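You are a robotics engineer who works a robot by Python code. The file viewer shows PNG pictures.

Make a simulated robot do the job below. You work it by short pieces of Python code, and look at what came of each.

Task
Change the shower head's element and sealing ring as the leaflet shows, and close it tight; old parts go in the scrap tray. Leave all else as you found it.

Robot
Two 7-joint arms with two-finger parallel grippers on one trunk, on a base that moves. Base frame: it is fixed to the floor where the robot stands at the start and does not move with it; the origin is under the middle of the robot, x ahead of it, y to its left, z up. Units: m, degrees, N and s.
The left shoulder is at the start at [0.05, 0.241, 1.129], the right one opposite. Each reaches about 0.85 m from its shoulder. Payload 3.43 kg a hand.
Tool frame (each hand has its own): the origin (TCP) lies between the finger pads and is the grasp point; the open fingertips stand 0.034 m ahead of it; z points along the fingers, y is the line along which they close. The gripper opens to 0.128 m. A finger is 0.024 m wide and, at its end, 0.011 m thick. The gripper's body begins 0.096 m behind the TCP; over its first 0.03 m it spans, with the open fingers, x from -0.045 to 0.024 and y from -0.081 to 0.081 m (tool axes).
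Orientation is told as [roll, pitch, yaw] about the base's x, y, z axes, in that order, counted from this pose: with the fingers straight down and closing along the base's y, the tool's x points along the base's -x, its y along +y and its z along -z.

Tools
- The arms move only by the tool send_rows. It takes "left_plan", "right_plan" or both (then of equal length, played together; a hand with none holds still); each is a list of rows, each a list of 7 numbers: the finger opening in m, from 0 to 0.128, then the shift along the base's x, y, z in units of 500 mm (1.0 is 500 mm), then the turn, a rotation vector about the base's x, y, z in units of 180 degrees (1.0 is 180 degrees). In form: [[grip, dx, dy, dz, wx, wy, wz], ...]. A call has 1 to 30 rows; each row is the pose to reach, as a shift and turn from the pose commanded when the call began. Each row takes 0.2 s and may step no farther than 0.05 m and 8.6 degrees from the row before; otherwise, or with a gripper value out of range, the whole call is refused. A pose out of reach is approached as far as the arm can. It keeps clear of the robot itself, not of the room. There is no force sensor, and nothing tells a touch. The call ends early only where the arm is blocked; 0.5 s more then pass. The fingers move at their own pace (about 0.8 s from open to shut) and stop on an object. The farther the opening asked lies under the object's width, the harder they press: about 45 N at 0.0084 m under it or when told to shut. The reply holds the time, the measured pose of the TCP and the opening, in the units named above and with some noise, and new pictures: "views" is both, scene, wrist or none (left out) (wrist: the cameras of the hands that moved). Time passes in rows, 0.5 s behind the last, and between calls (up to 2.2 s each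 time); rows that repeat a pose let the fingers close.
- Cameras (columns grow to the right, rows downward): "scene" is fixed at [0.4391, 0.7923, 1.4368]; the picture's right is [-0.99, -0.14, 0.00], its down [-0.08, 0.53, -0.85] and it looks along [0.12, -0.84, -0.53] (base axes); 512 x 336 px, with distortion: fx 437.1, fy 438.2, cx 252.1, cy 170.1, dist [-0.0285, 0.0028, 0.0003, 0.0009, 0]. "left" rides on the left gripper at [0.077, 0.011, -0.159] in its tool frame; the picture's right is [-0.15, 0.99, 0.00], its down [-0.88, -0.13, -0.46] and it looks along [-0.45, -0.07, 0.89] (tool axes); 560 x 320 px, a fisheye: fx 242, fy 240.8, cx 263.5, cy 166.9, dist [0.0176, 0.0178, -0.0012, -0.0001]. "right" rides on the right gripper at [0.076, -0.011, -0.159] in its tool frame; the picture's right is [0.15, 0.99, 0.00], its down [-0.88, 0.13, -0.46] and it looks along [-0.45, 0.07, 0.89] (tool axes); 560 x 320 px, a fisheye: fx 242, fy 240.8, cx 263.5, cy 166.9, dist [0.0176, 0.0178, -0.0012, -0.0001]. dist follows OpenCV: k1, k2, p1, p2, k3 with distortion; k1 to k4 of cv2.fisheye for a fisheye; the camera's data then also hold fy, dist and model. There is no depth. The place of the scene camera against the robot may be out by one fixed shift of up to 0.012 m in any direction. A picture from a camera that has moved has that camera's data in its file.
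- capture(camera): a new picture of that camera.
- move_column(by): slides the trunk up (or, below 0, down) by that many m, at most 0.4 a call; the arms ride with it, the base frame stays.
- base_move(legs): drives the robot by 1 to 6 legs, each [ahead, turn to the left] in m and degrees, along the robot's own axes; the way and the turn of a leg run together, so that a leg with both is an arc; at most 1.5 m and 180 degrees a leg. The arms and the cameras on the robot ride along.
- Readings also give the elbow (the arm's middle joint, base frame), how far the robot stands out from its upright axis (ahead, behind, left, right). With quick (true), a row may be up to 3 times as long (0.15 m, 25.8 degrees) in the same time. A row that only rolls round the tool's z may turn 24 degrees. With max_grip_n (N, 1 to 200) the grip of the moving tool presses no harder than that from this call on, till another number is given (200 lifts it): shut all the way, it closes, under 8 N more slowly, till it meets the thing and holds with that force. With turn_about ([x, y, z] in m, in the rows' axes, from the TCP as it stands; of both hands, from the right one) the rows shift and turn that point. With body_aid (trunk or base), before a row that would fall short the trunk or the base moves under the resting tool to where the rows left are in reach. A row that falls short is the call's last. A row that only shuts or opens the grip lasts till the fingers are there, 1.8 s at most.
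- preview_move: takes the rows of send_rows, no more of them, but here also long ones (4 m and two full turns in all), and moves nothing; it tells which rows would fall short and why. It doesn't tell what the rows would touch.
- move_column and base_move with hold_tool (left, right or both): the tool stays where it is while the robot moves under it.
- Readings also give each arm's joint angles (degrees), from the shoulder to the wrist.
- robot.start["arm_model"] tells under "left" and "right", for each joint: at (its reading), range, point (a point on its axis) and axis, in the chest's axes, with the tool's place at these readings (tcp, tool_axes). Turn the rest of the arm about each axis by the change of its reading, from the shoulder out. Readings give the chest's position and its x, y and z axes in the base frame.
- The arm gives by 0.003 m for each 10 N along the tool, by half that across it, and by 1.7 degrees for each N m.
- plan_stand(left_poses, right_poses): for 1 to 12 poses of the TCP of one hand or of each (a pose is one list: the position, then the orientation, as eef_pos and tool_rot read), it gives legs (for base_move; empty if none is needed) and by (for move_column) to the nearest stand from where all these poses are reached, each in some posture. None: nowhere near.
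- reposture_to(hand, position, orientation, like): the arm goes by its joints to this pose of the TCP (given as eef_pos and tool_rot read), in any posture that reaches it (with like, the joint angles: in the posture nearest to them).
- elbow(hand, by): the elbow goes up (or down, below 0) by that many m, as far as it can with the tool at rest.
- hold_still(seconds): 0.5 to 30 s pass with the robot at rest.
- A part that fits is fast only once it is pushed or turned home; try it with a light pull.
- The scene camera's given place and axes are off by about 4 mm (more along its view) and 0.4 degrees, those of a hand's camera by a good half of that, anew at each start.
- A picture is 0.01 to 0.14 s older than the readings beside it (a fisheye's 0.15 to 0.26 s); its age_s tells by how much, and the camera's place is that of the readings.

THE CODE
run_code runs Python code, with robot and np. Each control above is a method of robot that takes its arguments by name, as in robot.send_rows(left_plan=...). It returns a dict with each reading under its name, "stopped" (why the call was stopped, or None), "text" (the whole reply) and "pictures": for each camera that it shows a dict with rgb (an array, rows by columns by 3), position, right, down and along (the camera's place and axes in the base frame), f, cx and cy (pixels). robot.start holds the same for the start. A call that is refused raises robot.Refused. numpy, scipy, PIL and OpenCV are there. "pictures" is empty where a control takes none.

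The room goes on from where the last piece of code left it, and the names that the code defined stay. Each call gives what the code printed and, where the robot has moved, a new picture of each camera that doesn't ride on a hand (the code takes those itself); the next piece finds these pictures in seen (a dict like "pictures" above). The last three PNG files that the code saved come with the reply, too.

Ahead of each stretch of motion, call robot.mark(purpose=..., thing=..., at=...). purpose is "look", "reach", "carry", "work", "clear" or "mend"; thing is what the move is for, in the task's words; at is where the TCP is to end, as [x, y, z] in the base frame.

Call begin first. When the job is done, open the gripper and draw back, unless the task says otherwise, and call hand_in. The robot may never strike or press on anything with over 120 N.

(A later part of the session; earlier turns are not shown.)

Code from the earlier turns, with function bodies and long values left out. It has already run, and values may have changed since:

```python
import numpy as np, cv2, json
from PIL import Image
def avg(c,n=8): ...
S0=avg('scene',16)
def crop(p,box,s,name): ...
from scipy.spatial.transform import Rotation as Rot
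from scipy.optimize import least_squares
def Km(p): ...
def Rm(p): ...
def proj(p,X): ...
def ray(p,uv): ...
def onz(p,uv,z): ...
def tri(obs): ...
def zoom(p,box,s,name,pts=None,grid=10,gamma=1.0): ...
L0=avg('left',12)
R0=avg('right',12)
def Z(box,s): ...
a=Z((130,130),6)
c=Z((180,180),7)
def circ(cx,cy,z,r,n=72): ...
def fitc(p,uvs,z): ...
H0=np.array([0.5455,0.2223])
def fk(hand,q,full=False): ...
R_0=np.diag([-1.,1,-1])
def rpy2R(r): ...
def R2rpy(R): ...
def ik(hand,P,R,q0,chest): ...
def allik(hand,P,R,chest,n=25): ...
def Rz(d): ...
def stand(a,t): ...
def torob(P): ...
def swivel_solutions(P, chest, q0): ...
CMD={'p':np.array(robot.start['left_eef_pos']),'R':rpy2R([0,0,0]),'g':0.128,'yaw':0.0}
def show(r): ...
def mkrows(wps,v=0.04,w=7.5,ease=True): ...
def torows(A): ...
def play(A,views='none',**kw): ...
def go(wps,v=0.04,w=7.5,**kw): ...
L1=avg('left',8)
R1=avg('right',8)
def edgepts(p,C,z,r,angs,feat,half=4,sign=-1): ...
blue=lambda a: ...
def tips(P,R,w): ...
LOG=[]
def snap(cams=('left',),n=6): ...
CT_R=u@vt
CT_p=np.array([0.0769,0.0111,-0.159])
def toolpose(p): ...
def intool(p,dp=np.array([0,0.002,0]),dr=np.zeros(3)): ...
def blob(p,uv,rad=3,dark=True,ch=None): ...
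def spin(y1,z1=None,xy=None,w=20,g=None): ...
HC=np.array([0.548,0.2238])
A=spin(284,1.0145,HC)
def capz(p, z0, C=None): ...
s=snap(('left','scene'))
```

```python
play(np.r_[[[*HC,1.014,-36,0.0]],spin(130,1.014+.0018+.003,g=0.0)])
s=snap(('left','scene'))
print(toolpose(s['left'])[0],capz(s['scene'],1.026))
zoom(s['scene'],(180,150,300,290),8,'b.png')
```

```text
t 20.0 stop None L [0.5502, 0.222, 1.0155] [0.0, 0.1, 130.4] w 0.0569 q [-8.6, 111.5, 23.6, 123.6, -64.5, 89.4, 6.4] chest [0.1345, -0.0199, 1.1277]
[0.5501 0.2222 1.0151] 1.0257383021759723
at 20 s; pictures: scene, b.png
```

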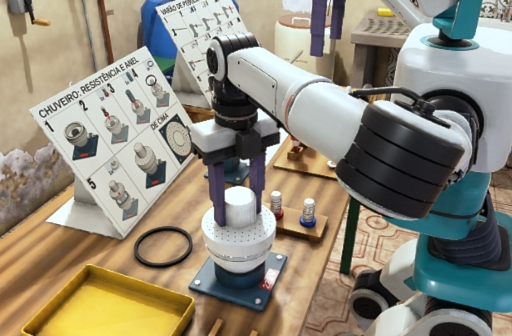

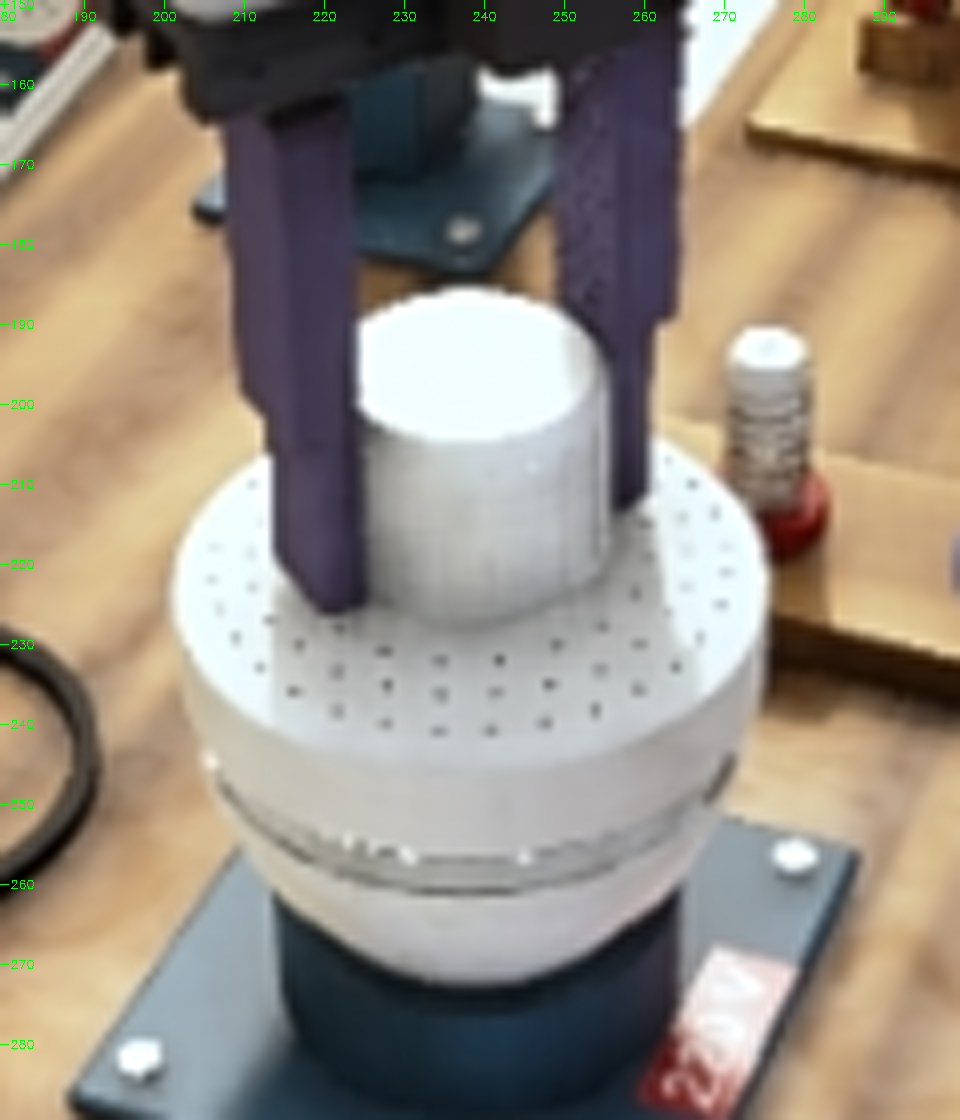

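```python
play(spin(298,1.014+.0037+.0035))
s=snap(('left','scene'))
print(toolpose(s['left'])[0],capz(s['scene'],1.028))
zoom(s['scene'],(180,150,300,290),8,'b.png')
```

```text
t 22.6 stop None L [0.5471, 0.2249, 1.0172] [0.0, 0.2, -61.9] w 0.0569 q [1.6, 136.6, 0.2, 123.7, -48.0, 67.8, 159.0] chest [0.1347, -0.019, 1.1286]
[0.5483 0.2264 1.0173] 1.0277050091579532
at 23 s; pictures: scene, b.png
```

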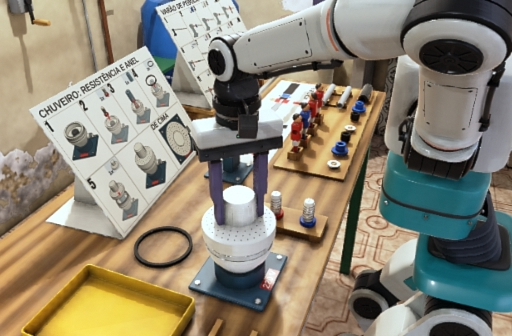

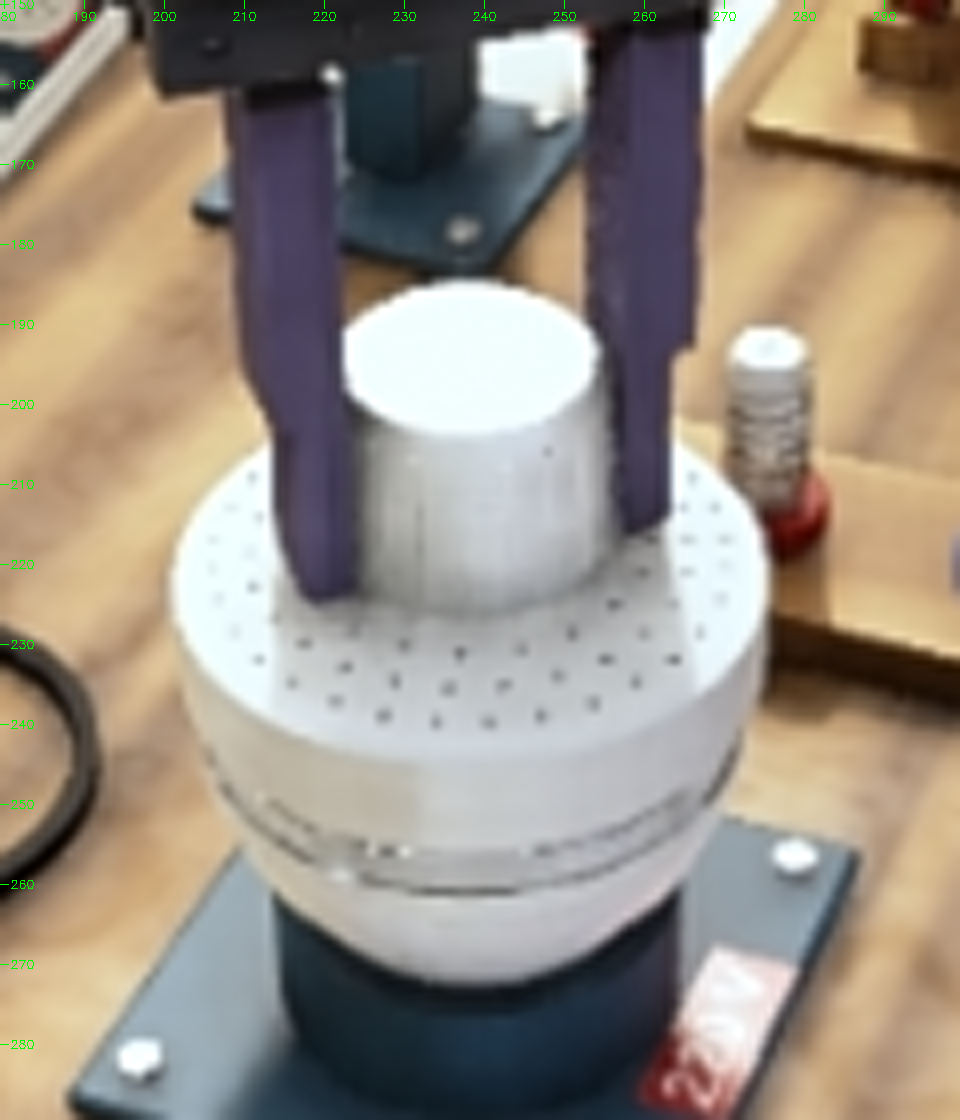

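```python
HC=np.array([0.5488,0.2231])
play([[*CMD['p'][:2],1.0177,298,0.0],[*CMD['p'][:2],1.0177,298,0.078]])
play(spin(-36,1.0175,HC,w=23))
s=snap(('left','scene'))
print(toolpose(s['left'])[0],capz(s['scene'],1.028))
play(np.r_[[[*HC,1.0175,-36,0.0]],spin(100,1.0175+.0015+.0035,g=0.0)])
s=snap(('left','scene'))
print(toolpose(s['left'])[0],capz(s['scene'],1.03))
zoom(s['scene'],(180,150,300,290),8,'b.png')
```

```text
t 23.5 stop None L [0.546, 0.2239, 1.0165] [0.0, 0.2, -61.9] w 0.0779 q [1.3, 136.7, 0.2, 123.9, -48.0, 67.5, 159.1] chest [0.1342, -0.0194, 1.1289]
t 27.3 stop None L [0.5469, 0.2237, 1.017] [-0.1, -0.1, -36.0] w 0.0779 q [-19.3, 105.0, 38.0, 123.8, -68.1, 96.3, -157.2] chest [0.1341, -0.0194, 1.1292]
[0.5487 0.2235 1.0171] 1.0276941631813987
t 30.2 stop None L [0.5481, 0.2227, 1.0212] [0.1, 0.1, 100.3] w 0.057 q [-10.4, 109.8, 26.8, 123.4, -65.0, 91.6, -23.1] chest [0.1336, -0.0196, 1.1305]
[0.5471 0.2239 1.0223] 1.032017741735047
at 30 s; pictures: scene, b.png
```

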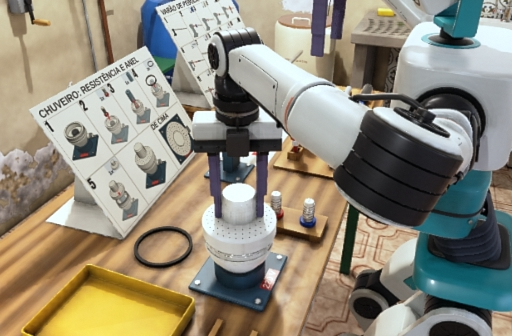

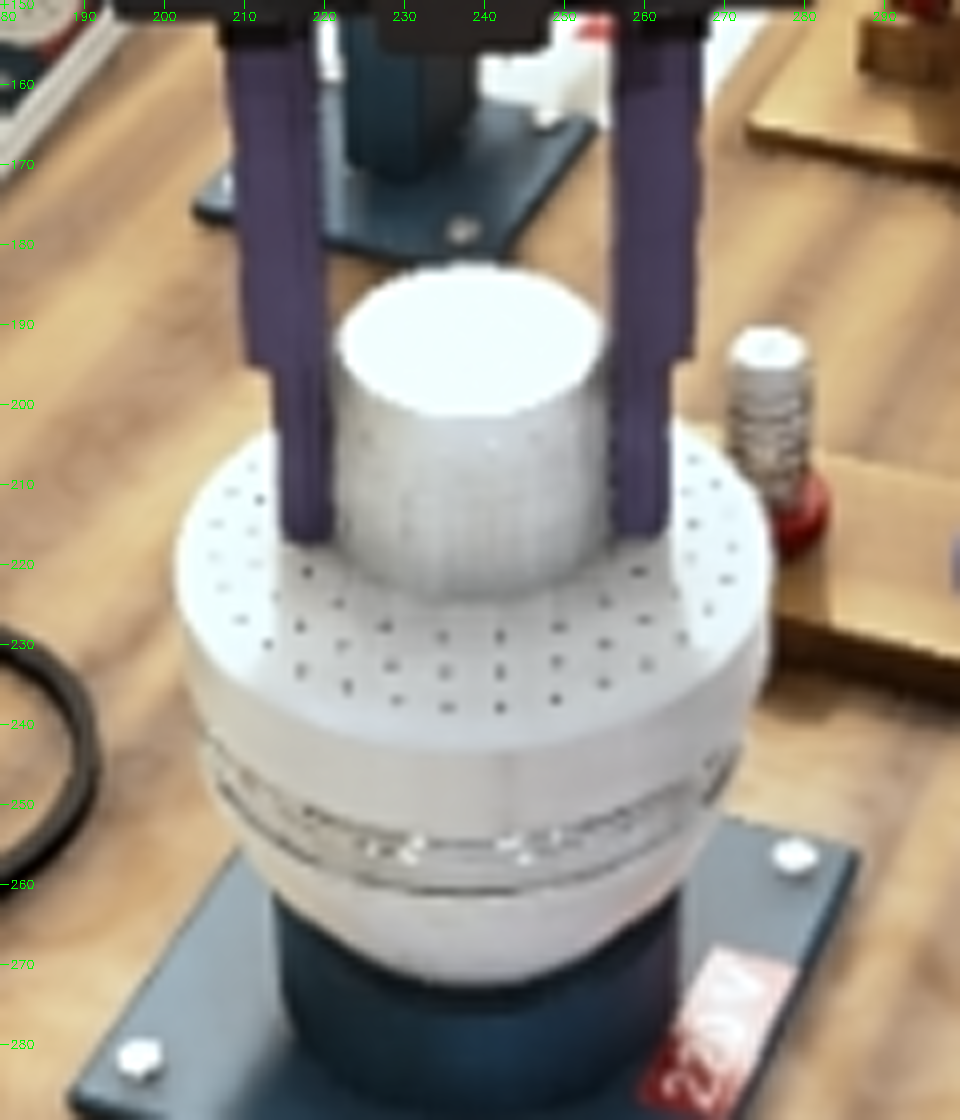

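```python
def fixcam(p,dp=np.array([0,0.002,0]),dr=np.zeros(3),pose=None):
    P,R=toolpose(p) if pose is None else pose
    q=dict(p); Rc=Rot.from_rotvec(dr).as_matrix()@CT_R@R.T
    q['position']=P+R@(CT_p+dp); q['right'],q['down'],q['along']=Rc; return q
rails=onz(fixcam(L1),[(313,34),(385,14.5),(324.5,66.5),(394,46.5)],0.862); print(rails,rails.mean(0))
robot.mark(purpose='carry',thing='shower head cap to its rest',at=[*rails.mean(0)[:2],0.93])
go([([*HC,1.05],100,0.0),([*HC,1.115],100,0.0)],v=0.02)
s=snap(('left','scene','right'))
zoom(s['scene'],(180,120,300,290),7,'b.png')
zoom(s['right'],(380,90,500,210),8,'a.png')
```

```text
[[0.5029 0.3509 0.862 ]
 [0.5348 0.4856 0.862 ]
 [0.5606 0.3378 0.862 ]
 [0.5933 0.4725 0.862 ]] [0.5479 0.4117 0.862 ]
t 31.8 stop None L [0.5482, 0.2236, 1.1155] [0.1, 0.2, 100.1] w 0.057 q [-6.3, 117.9, 34.1, 112.5, -53.4, 100.9, -27.3] chest [0.1334, -0.0203, 1.1304]
at 32 s; pictures: scene, b.png, a.png
```

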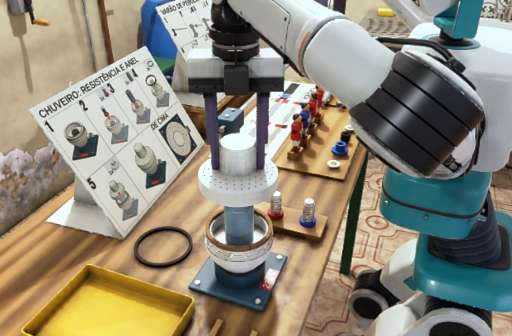

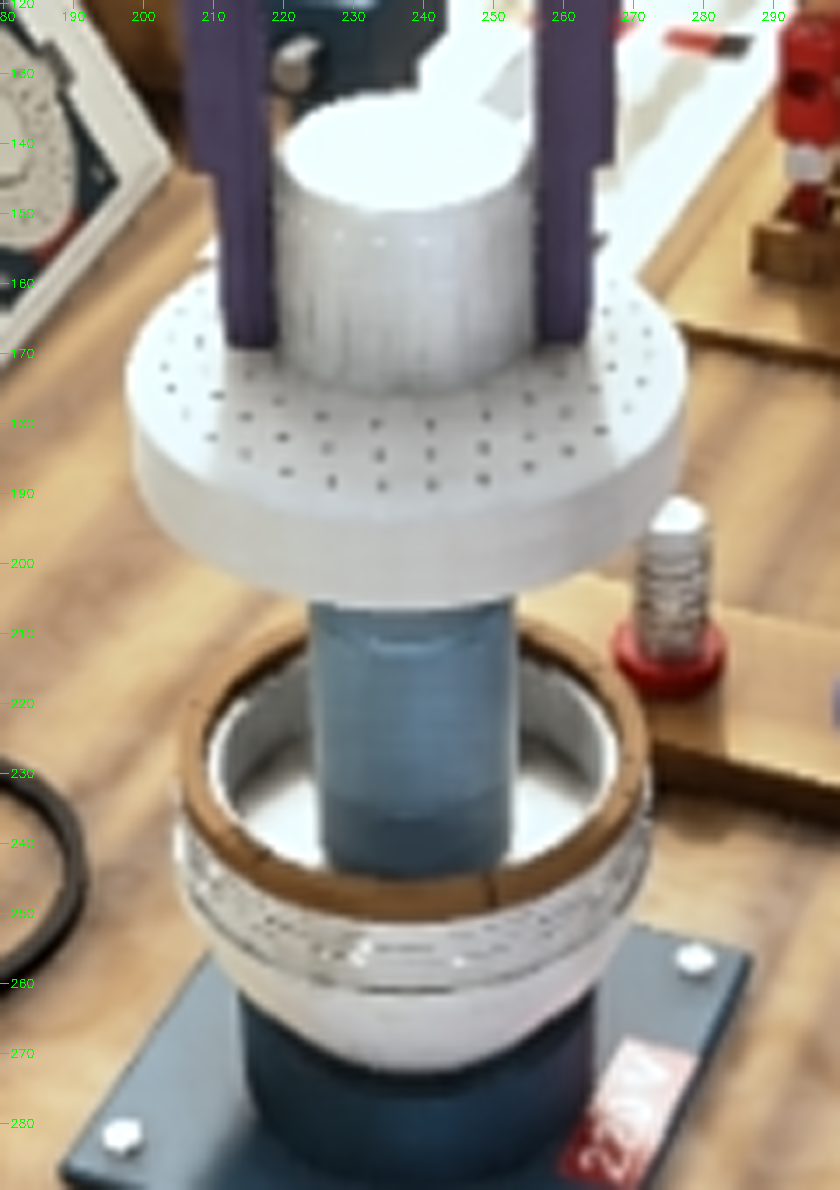

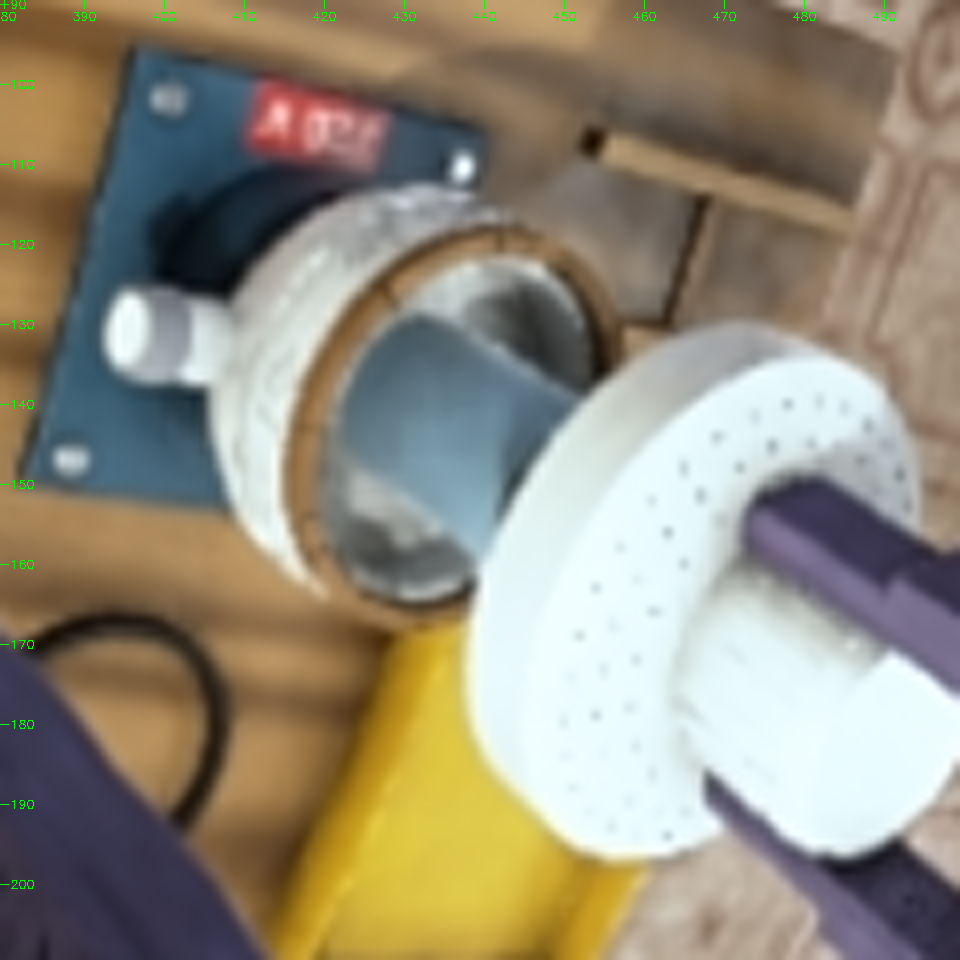

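```python
FE={'b1':[0.480,0.181,0.8615],'b2':[0.5055,0.291,0.8615],'b3':[0.6165,0.2655,0.8615],'b4':[0.590,0.155,0.8615],
    'blue':[0.430,0.077,0.9205],'red':[0.498,0.060,0.9208],'hole':[0.563,0.044,0.868]}
views=[('L0',L0),('L1',L1)]+[(f'G{i}',x['left']) for i,x in enumerate(LOG)]+[('R0',R0),('R1',R1),('S',S0)]
def sheet(views,FE,name,R=14,s=4,obs=None):
    rows=[]
    for k,X in FE.items():
        row=[]
        for n,p in views:
            uv=proj(fixcam(p) if n[0] in 'LG' else p,X)[0]
            if obs is not None and (n,k) in obs: uv=obs[(n,k)]
            M=np.float32([[s,0,-(uv[0]-R)*s],[0,s,-(uv[1]-R)*s]])
            t=cv2.warpAffine(p['rgb'].astype(np.float32),M,(2*R*s,2*R*s),flags=cv2.INTER_CUBIC).clip(0,255).astype(np.uint8)
            cv2.circle(t,(R*s,R*s),2,(255,0,255) if obs is None or (n,k) in obs else (0,0,0),-1); cv2.putText(t,n+k,(2,12),0,.4,(0,255,0),1); row.append(t)
        rows.append(np.hstack(row))
    Image.fromarray(np.vstack(rows)).save(name)
sheet(views,FE,'a.png')
```

```text
at 32 s; pictures: a.png
```

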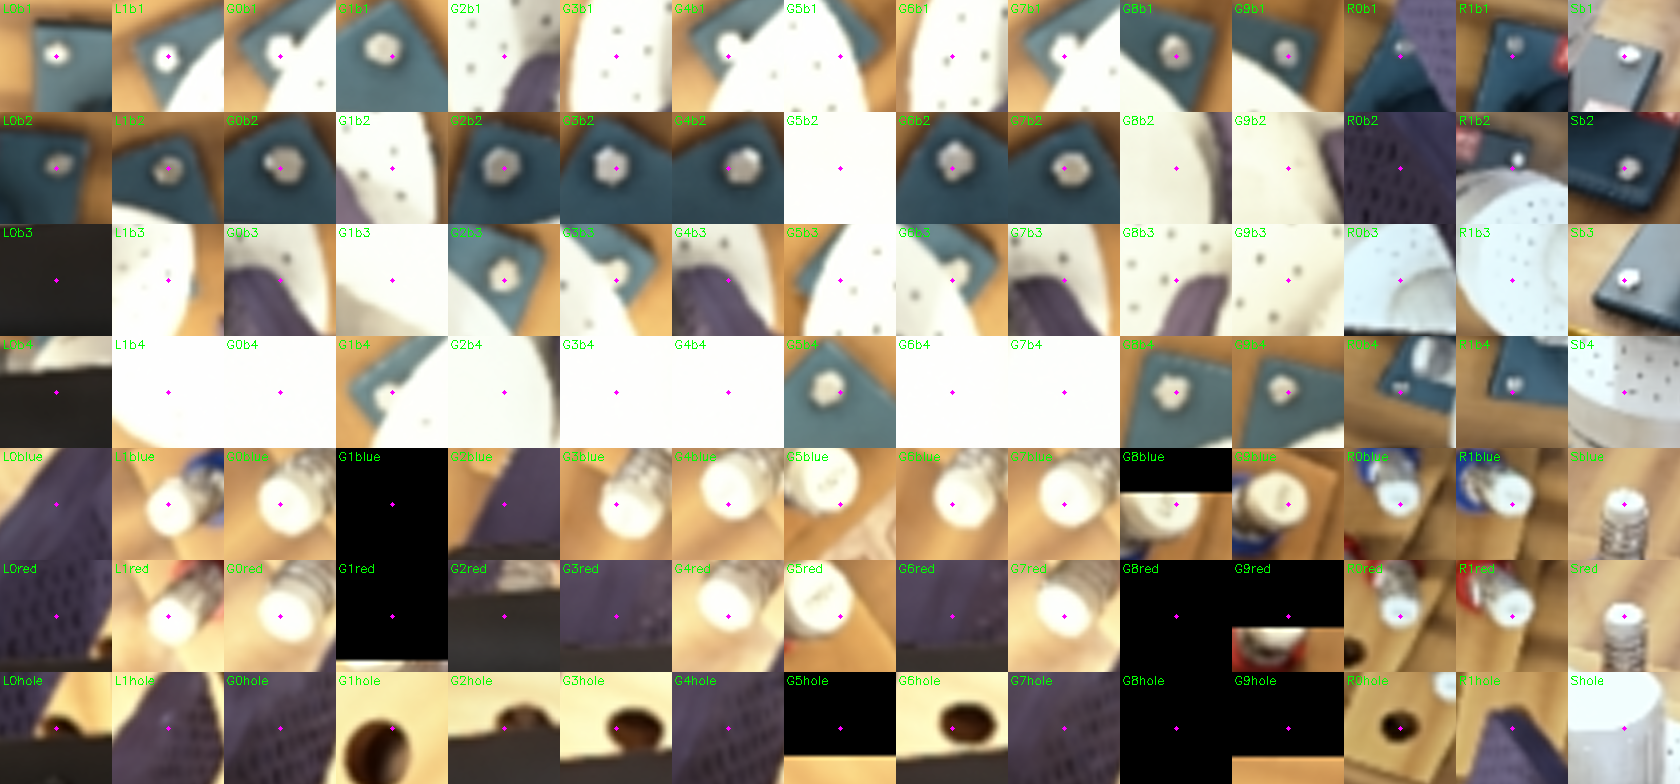

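```python
names=[n for n,_ in views]; VD=dict(views)
picks={'b1':{'L0':(57,54),'L1':(166,59),'G1':(381,48),'G8':(1174,51),'R0':(1405,48),'R1':(1514,45),'S':(1627,54)},
'b2':{'L0':(59,163),'L1':(169,170),'G0':(286,165),'G2':(501,166),'G3':(608,166),'G4':(743,165),'G6':(955,161),'G7':(1071,169),'R1':(1518,160),'S':(1629,167)},
'b3':{'G2':(505,275),'S':(1628,278)},
'b4':{'G5':(826,388),'G8':(1170,391),'G9':(1281,388),'R0':(1401,388),'R1':(1514,384)},
'blue':{'R0':(1399,500),'R1':(1516,497),'S':(1627,499),'G9':(1280,500),'G5':(827,483)},
'red':{'R0':(1400,612),'R1':(1515,609),'S':(1626,613),'G5':(817,603)},
'hole':{'G1':(378,752),'G6':(967,724),'R0':(1400,726)}}
OBS={}
for i,(k,dct) in enumerate(picks.items()):
    for n,(x,y) in dct.items():
        p=VD[n]; uv=proj(fixcam(p) if n[0] in 'LG' else p,FE[k])[0]+(np.array([x-112*names.index(n),y-112*i])-56)/4
        OBS[(n,k)]=uv
READ={'L0':robot.start,'L1':{'left_eef_pos':[0.5473, 0.2186, 1.1198],'left_tool_rot':[0.0, 0.1, -26.2]}}
for i,x in enumerate(LOG): READ[f'G{i}']=x['r']
def meanpose(p,r):
    P,R=toolpose(p); R2=rpy2R(r['left_tool_rot'])
    return (P+np.array(r['left_eef_pos']))/2, Rot.from_matrix([R,R2]).mean().as_matrix()
FING=[([.012,-.05,.034],(201.3,141.3)),([-.012,-.05,.034],(207,163.5)),([.012,.05,.034],(319,123)),([-.012,.05,.034],(320,148.5)),
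      ([.012,-.064,.034],(186,142.3)),([-.012,-.064,.034],(193,165)),([.012,.064,.034],(334.7,122)),([-.012,.064,.034],(335,147))]
def shiftcam(p,dp,dr):
    q=dict(p); q['position']=p['position']+dp; q['right'],q['down'],q['along']=Rm(p)@Rot.from_rotvec(dr).as_matrix().T; return q
def BA(OBS,FE,extra=None):
    ks=list(FE); vs=sorted({n for n,k in OBS if n[0] in 'LG'}); rs=sorted({n for n,k in OBS if n[0]=='R'})
    MP={n:meanpose(VD[n],READ[n]) for n in vs}
    def unpack(x):
        X=dict(zip(ks,x[:3*len(ks)].reshape(-1,3))); o=3*len(ks); m=x[o:o+6]; sc=x[o+6:o+12]; V=x[o+12:].reshape(-1,6); cams={}
        for i,n in enumerate(vs):
            P,R=MP[n]; cams[n]=fixcam(VD[n],m[:3],m[3:],(P+V[i,:3],Rot.from_rotvec(V[i,3:]).as_matrix()@R))
        for i,n in enumerate(rs): cams[n]=shiftcam(VD[n],V[len(vs)+i,:3],V[len(vs)+i,3:])
        cams['S']=shiftcam(S0,sc[:3],sc[3:]); return X,m,sc,V,cams
    def f(x):
        X,m,sc,V,cams=unpack(x); r=[(proj(cams[n],X[k])[0]-uv)/(0.4 if k[0]=='b' and k!='blue' else 0.8) for (n,k),uv in OBS.items()]
        q=intool(L0,m[:3],m[3:]); F=proj(q,np.array([a for a,_ in FING])@R_0)-np.array([b for _,b in FING])
        r+= [F.mean(0)/0.4]
        r+=[m[:3]/.002,m[3:]/.004,sc[:3]/.006,sc[3:]/.007,(V[:len(vs),:3]/.0006).ravel(),(V[:len(vs),3:]/.0015).ravel(),(V[len(vs):,:3]/.002).ravel(),(V[len(vs):,3:]/.004).ravel()]
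        if extra: r+=extra(X,cams)
        return np.concatenate(r)
    x0=np.r_[np.array([FE[k] for k in ks]).ravel(),np.zeros(12+6*(len(vs)+len(rs)))]
    s=least_squares(f,x0,x_scale=1e-3,loss='soft_l1'); X,m,sc,V,cams=unpack(s.x)
    print('cost',s.cost,'n',len(OBS)); print('mount',m,'scene',sc)
    for k in ks: print(k,X[k],[ (n,(proj(cams[n],X[k])[0]-uv).round(1).tolist()) for (n,kk),uv in OBS.items() if kk==k and np.abs(proj(cams[n],X[k])[0]-uv).max()>.7])
    return X,m,sc,cams
FE.update({'ra1':[0.5029,0.3509,0.862],'ra2':[0.5606,0.3378,0.862]})
OBS.update({('L0','ra1'):a(1083,338),('S','ra1'):c(527,1056),('L0','ra2'):a(1049,492),('S','ra2'):c(285,978),('L1','ra2'):Z((200,30),6)(750,222),('G4','ra2'):Z((140,20),5)(978,215),('G1','ra1'):Z((140,20),5)(1050,662)})
X,MNT,SCN,cams=BA(OBS,FE)
print('centre',(X['b1']+X['b2']+X['b3']+X['b4'])/4,[np.linalg.norm(X[a_]-X[b_]) for a_,b_ in [('b1','b2'),('b2','b3'),('b3','b4'),('b4','b1')]])
```

```text
cost 37.683087715406096 n 43
mount [-0.0006  0.0024 -0.0017 -0.0005  0.0004 -0.0041] scene [ 0.0012 -0.0004  0.001   0.0027 -0.0008  0.0021]
b1 [0.4807 0.1799 0.8605] [('R0', [-0.9, 0.2])]
b2 [0.5062 0.2922 0.8621] [('G3', [0.8, -0.2]), ('G4', [-0.8, 0.1])]
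b3 [0.6176 0.2671 0.863 ] []
b4 [0.5924 0.1546 0.8601] []
blue [0.4325 0.0756 0.9206] [('G9', [-0.5, -0.9]), ('G5', [0.2, 1.7])]
red [0.5013 0.0593 0.9194] []
hole [0.571  0.0439 0.8643] [('G1', [0.2, -1.8]), ('G6', [1.7, -0.0])]
ra1 [0.4996 0.3529 0.8639] [('L0', [0.3, -0.7]), ('S', [1.6, -0.2]), ('G1', [-1.8, 1.1])]
ra2 [0.562  0.3384 0.8609] [('S', [-1.0, -0.1]), ('G4', [-0.2, -1.0])]
centre [0.5492 0.2235 0.8614] [np.float64(0.11523297224951677), np.float64(0.11415657381943191), np.float64(0.11531655396207675), np.float64(0.11458266811786491)]
at 32 s; pictures: none, as the robot has not moved
```

```python
AX=np.array([0.5487,0.2235])
def SC(p): return shiftcam(p,SCN[:3],SCN[3:])
def LC(s_): return fixcam(s_['left'],MNT[:3],MNT[3:],meanpose(s_['left'],s_['r']))
def LT(p): return intool(p,MNT[:3],MNT[3:])
def fitzr(p,uv,C,z0=.96):
    f=least_squares(lambda x:np.linalg.norm(onz(p,uv,x[0])[:,:2]-C,axis=1)-x[1],[z0,.05]); return f.x.round(4),round(np.std(f.fun),4)
sc=SC(s['scene']); e=Z((180,120),7)
print('cap top',fitzr(sc,[e(*x) for x in [(126,380),(160,445),(260,498),(405,518),(560,495),(655,440),(689,370),(160,310),(650,305)]],[.5482,.2236],1.07))
print('cap bottom',fitzr(sc,[e(*x) for x in [(135,480),(165,535),(270,588),(410,608),(550,587),(650,530),(682,465)]],[.5482,.2236],1.05))
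print('ring outer top',fitzr(sc,[e(*x) for x in [(179,765),(205,690),(270,635),(560,635),(625,688),(651,760)]],AX))
print('ring outer bottom front',fitzr(sc,[e(*x) for x in [(183,805),(215,858),(300,905),(415,923),(530,905),(610,858),(647,800)]],AX))
print('ring inner',fitzr(sc,[e(*x) for x in [(208,765),(235,820),(320,868),(415,878),(510,865),(590,820),(620,760)]],AX))
print('shoulder',fitzr(sc,[e(*x) for x in [(190,895),(250,955),(330,985),(415,993),(500,985),(580,955),(640,895)]],AX))
for uv in [e(410,648),e(415,878)]:
    print(least_squares(lambda x:np.linalg.norm(onz(sc,uv,x[0])[:,:2]-AX,axis=1)-.024,[.95]).x)
print('sleeve r',np.linalg.norm(onz(sc,e(313,690),.965)-onz(sc,e(517,690),.965))/2)
```

```text
cap top (array([1.0719, 0.0617]), np.float64(0.001))
cap bottom (array([1.0501, 0.0628]), np.float64(0.0006))
ring outer top (array([0.9615, 0.0571]), np.float64(0.0005))
ring outer bottom front (array([0.9569, 0.0579]), np.float64(0.0007))
ring inner (array([0.9634, 0.0505]), np.float64(0.0006))
shoulder (array([0.9372, 0.0603]), np.float64(0.0007))
[0.9727]
[0.9404]
sleeve r 0.025207429621099564
at 32 s; pictures: none, as the robot has not moved
```

```python
cL1=cams['L1']
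rails=onz(cL1,[(313,34),(385,14.5),(324.5,66.5),(394,46.5)],0.862); RC=rails.mean(0)[:2]; print(rails,RC)
print('tray',onz(cL1,[(329,96),(409,71),(419,171)],.882))
RC=RC+[-.001,0]
def smooth(wps,it=2):
    pts=np.array([np.r_[CMD['p'],CMD['yaw']]]+[np.r_[p,y] for p,y,g in wps],float)
    for _ in range(it):
        o=[pts[0]]
        for i in range(len(pts)-1):
            if i>0: o.append(.75*pts[i]+.25*pts[i+1])
            if i<len(pts)-2: o.append(.25*pts[i]+.75*pts[i+1])
        o.append(pts[-1]); pts=np.array(o)
    return [(p[:3],p[3],wps[-1][2]) for p in pts[1:]]
A=mkrows(smooth([([.549,.33,1.115],100,0),([*RC,1.06],100,0),([*RC,.937],100,0)]),v=.04)
print(A.round(3)); print(robot.preview_move(left_plan=torows(A))['text'])
```

```text
[[0.5035 0.3521 0.862 ]
 [0.5361 0.4872 0.862 ]
 [0.5614 0.3388 0.862 ]
 [0.5947 0.4739 0.862 ]] [0.5489 0.413 ]
tray [[0.6048 0.3159 0.882 ]
 [0.6424 0.4715 0.882 ]
 [0.8521 0.4173 0.882 ]]
[[  0.549   0.24    1.115 100.      0.   ]
 [  0.549   0.273   1.115 100.      0.   ]
 [  0.549   0.311   1.112 100.      0.   ]
 [  0.549   0.348   1.101 100.      0.   ]
 [  0.548   0.381   1.081 100.      0.   ]
 [  0.548   0.403   1.051 100.      0.   ]
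 [  0.548   0.412   1.014 100.      0.   ]
 [  0.548   0.413   0.975 100.      0.   ]
 [  0.548   0.413   0.949 100.      0.   ]
 [  0.548   0.413   0.937 100.      0.   ]]
every row is in reach
at 32 s; pictures: scene
```

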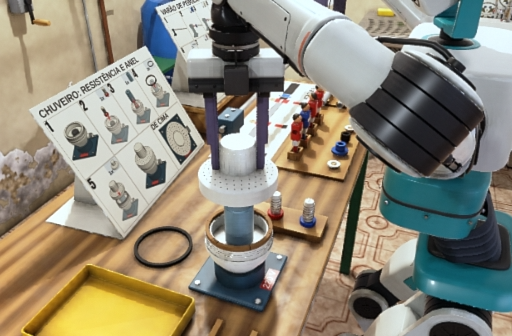

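```python
robot.mark(purpose='carry',thing='shower head cap to its rest',at=[*RC,0.927])
play(np.r_[A,[[*RC,.931,100,0],[*RC,.9265,100,0]]])
s=snap(('left','scene','right'))
print(meanpose(s['left'],s['r'])[0])
zoom(s['left'],(40,0,500,240),3,'a.png',grid=20)
zoom(s['right'],(380,80,520,210),7,'b.png')
zoom(s['scene'],(150,170,320,336),6,'c.png')
```

```text
t 34.5 stop None L [0.5459, 0.4125, 0.9282] [0.0, -0.2, 100.1] w 0.057 q [40.5, 116.1, -50.5, 113.6, -74.6, 76.4, -60.5] chest [0.1324, -0.02, 1.1275]
[0.5462 0.413  0.9285]
at 35 s; pictures: scene, a.png, b.png, c.png
```

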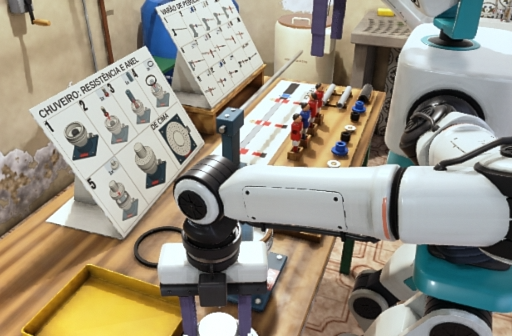

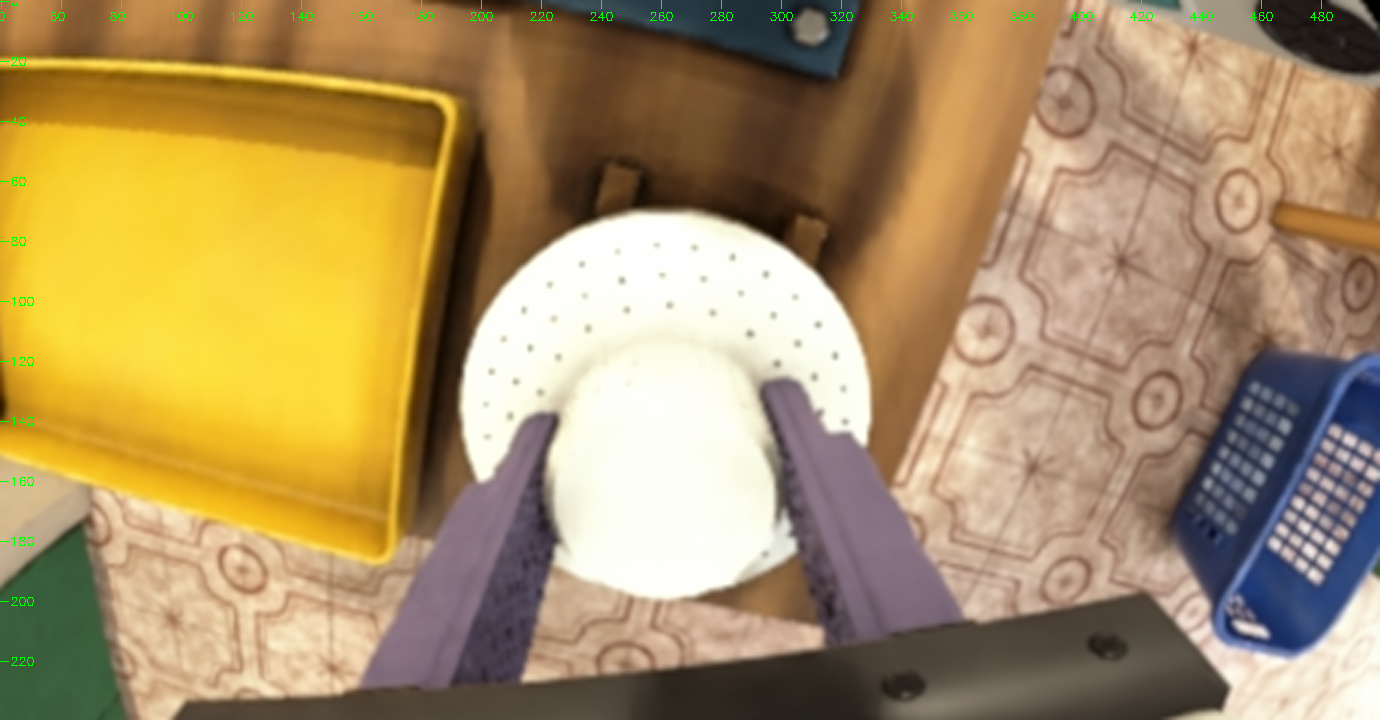

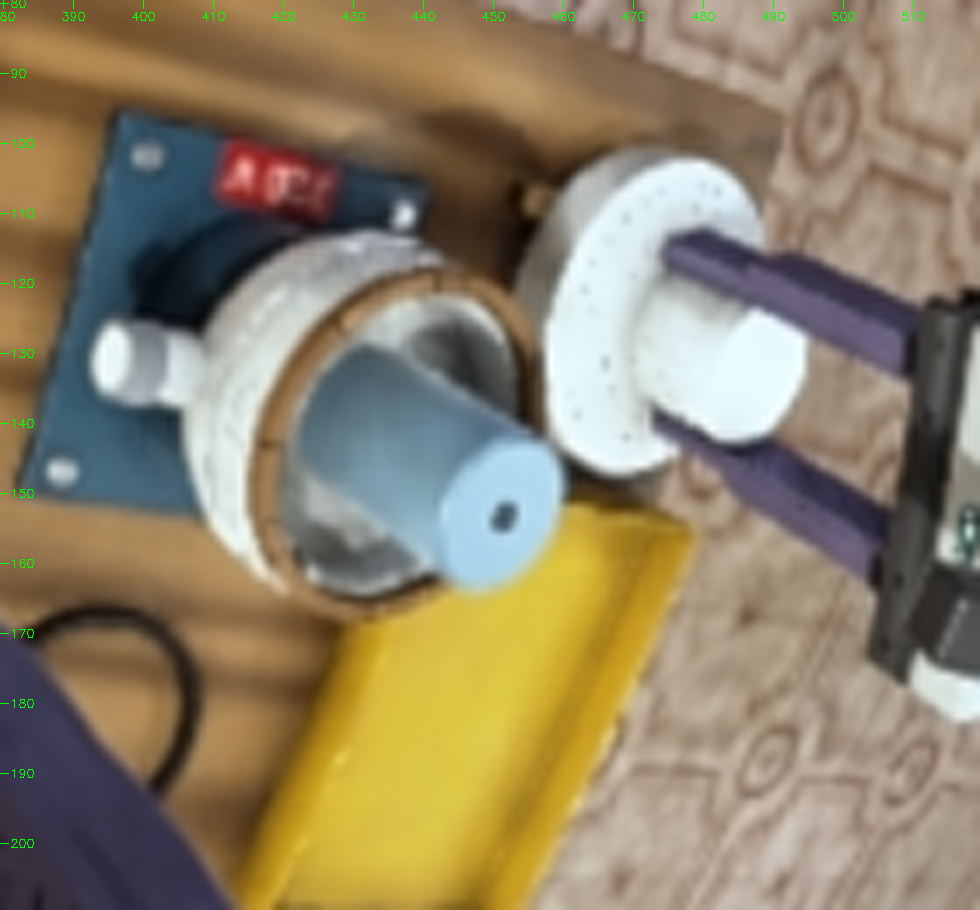

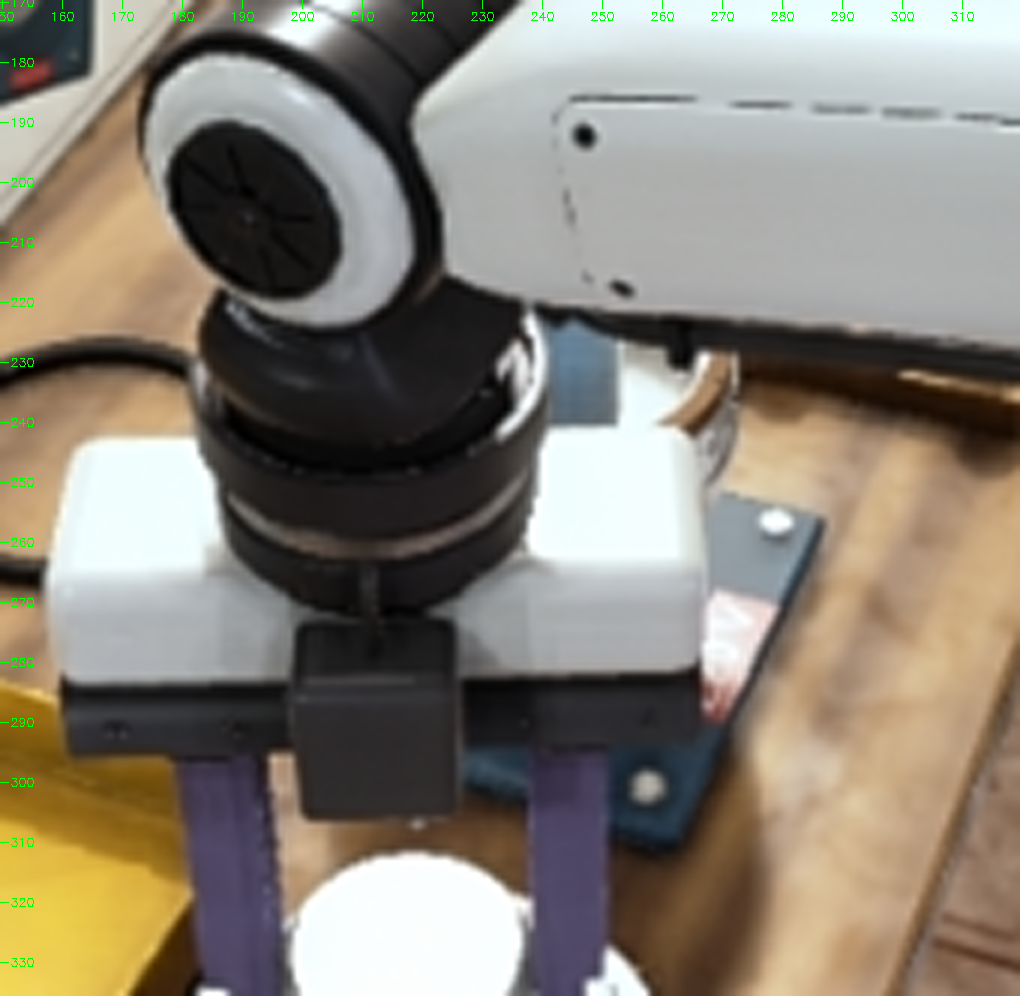

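```python
CAP=meanpose(s['left'],s['r'])[0]; CAPVIEW=s
robot.mark(purpose='clear',thing='shower head cap',at=[*RC,0.99])
play([[*RC,.9282,100,0.085]])
robot.mark(purpose='reach',thing='old sealing ring',at=[*AX,1.03])
A=mkrows(smooth([([*RC,1.0],100,.128),([.549,.36,1.065],100,.128),([.5497,.2233,1.065],100,.128),([.5497,.2233,1.025],100,.128)]))
A[:,4]=.128; A[:2,4]=.085
print(robot.preview_move(left_plan=torows(A))['text'])
play(A)
s=snap(('left','scene','right'),10)
print(meanpose(s['left'],s['r'])[0])
zoom(s['left'],(160,40,370,230),6,'a.png')
zoom(s['right'],(380,90,500,210),8,'b.png')
zoom(s['scene'],(180,160,300,290),9,'c.png')
```

```text
t 35.3 stop None L [0.5461, 0.4119, 0.9272] [0.0, -0.2, 100.1] w 0.085 q [40.5, 116.1, -50.5, 113.8, -74.6, 76.3, -60.4] chest [0.1323, -0.0201, 1.1281]
every row is in reach
t 38.3 stop None L [0.5483, 0.2233, 1.0237] [0.1, 0.1, 100.2] w 0.1282 q [-1.3, 120.3, 13.1, 123.0, -58.5, 82.4, -28.6] chest [0.1324, -0.0201, 1.1281]
[0.548  0.2234 1.0239]
at 38 s; pictures: scene, a.png, b.png, c.png
```

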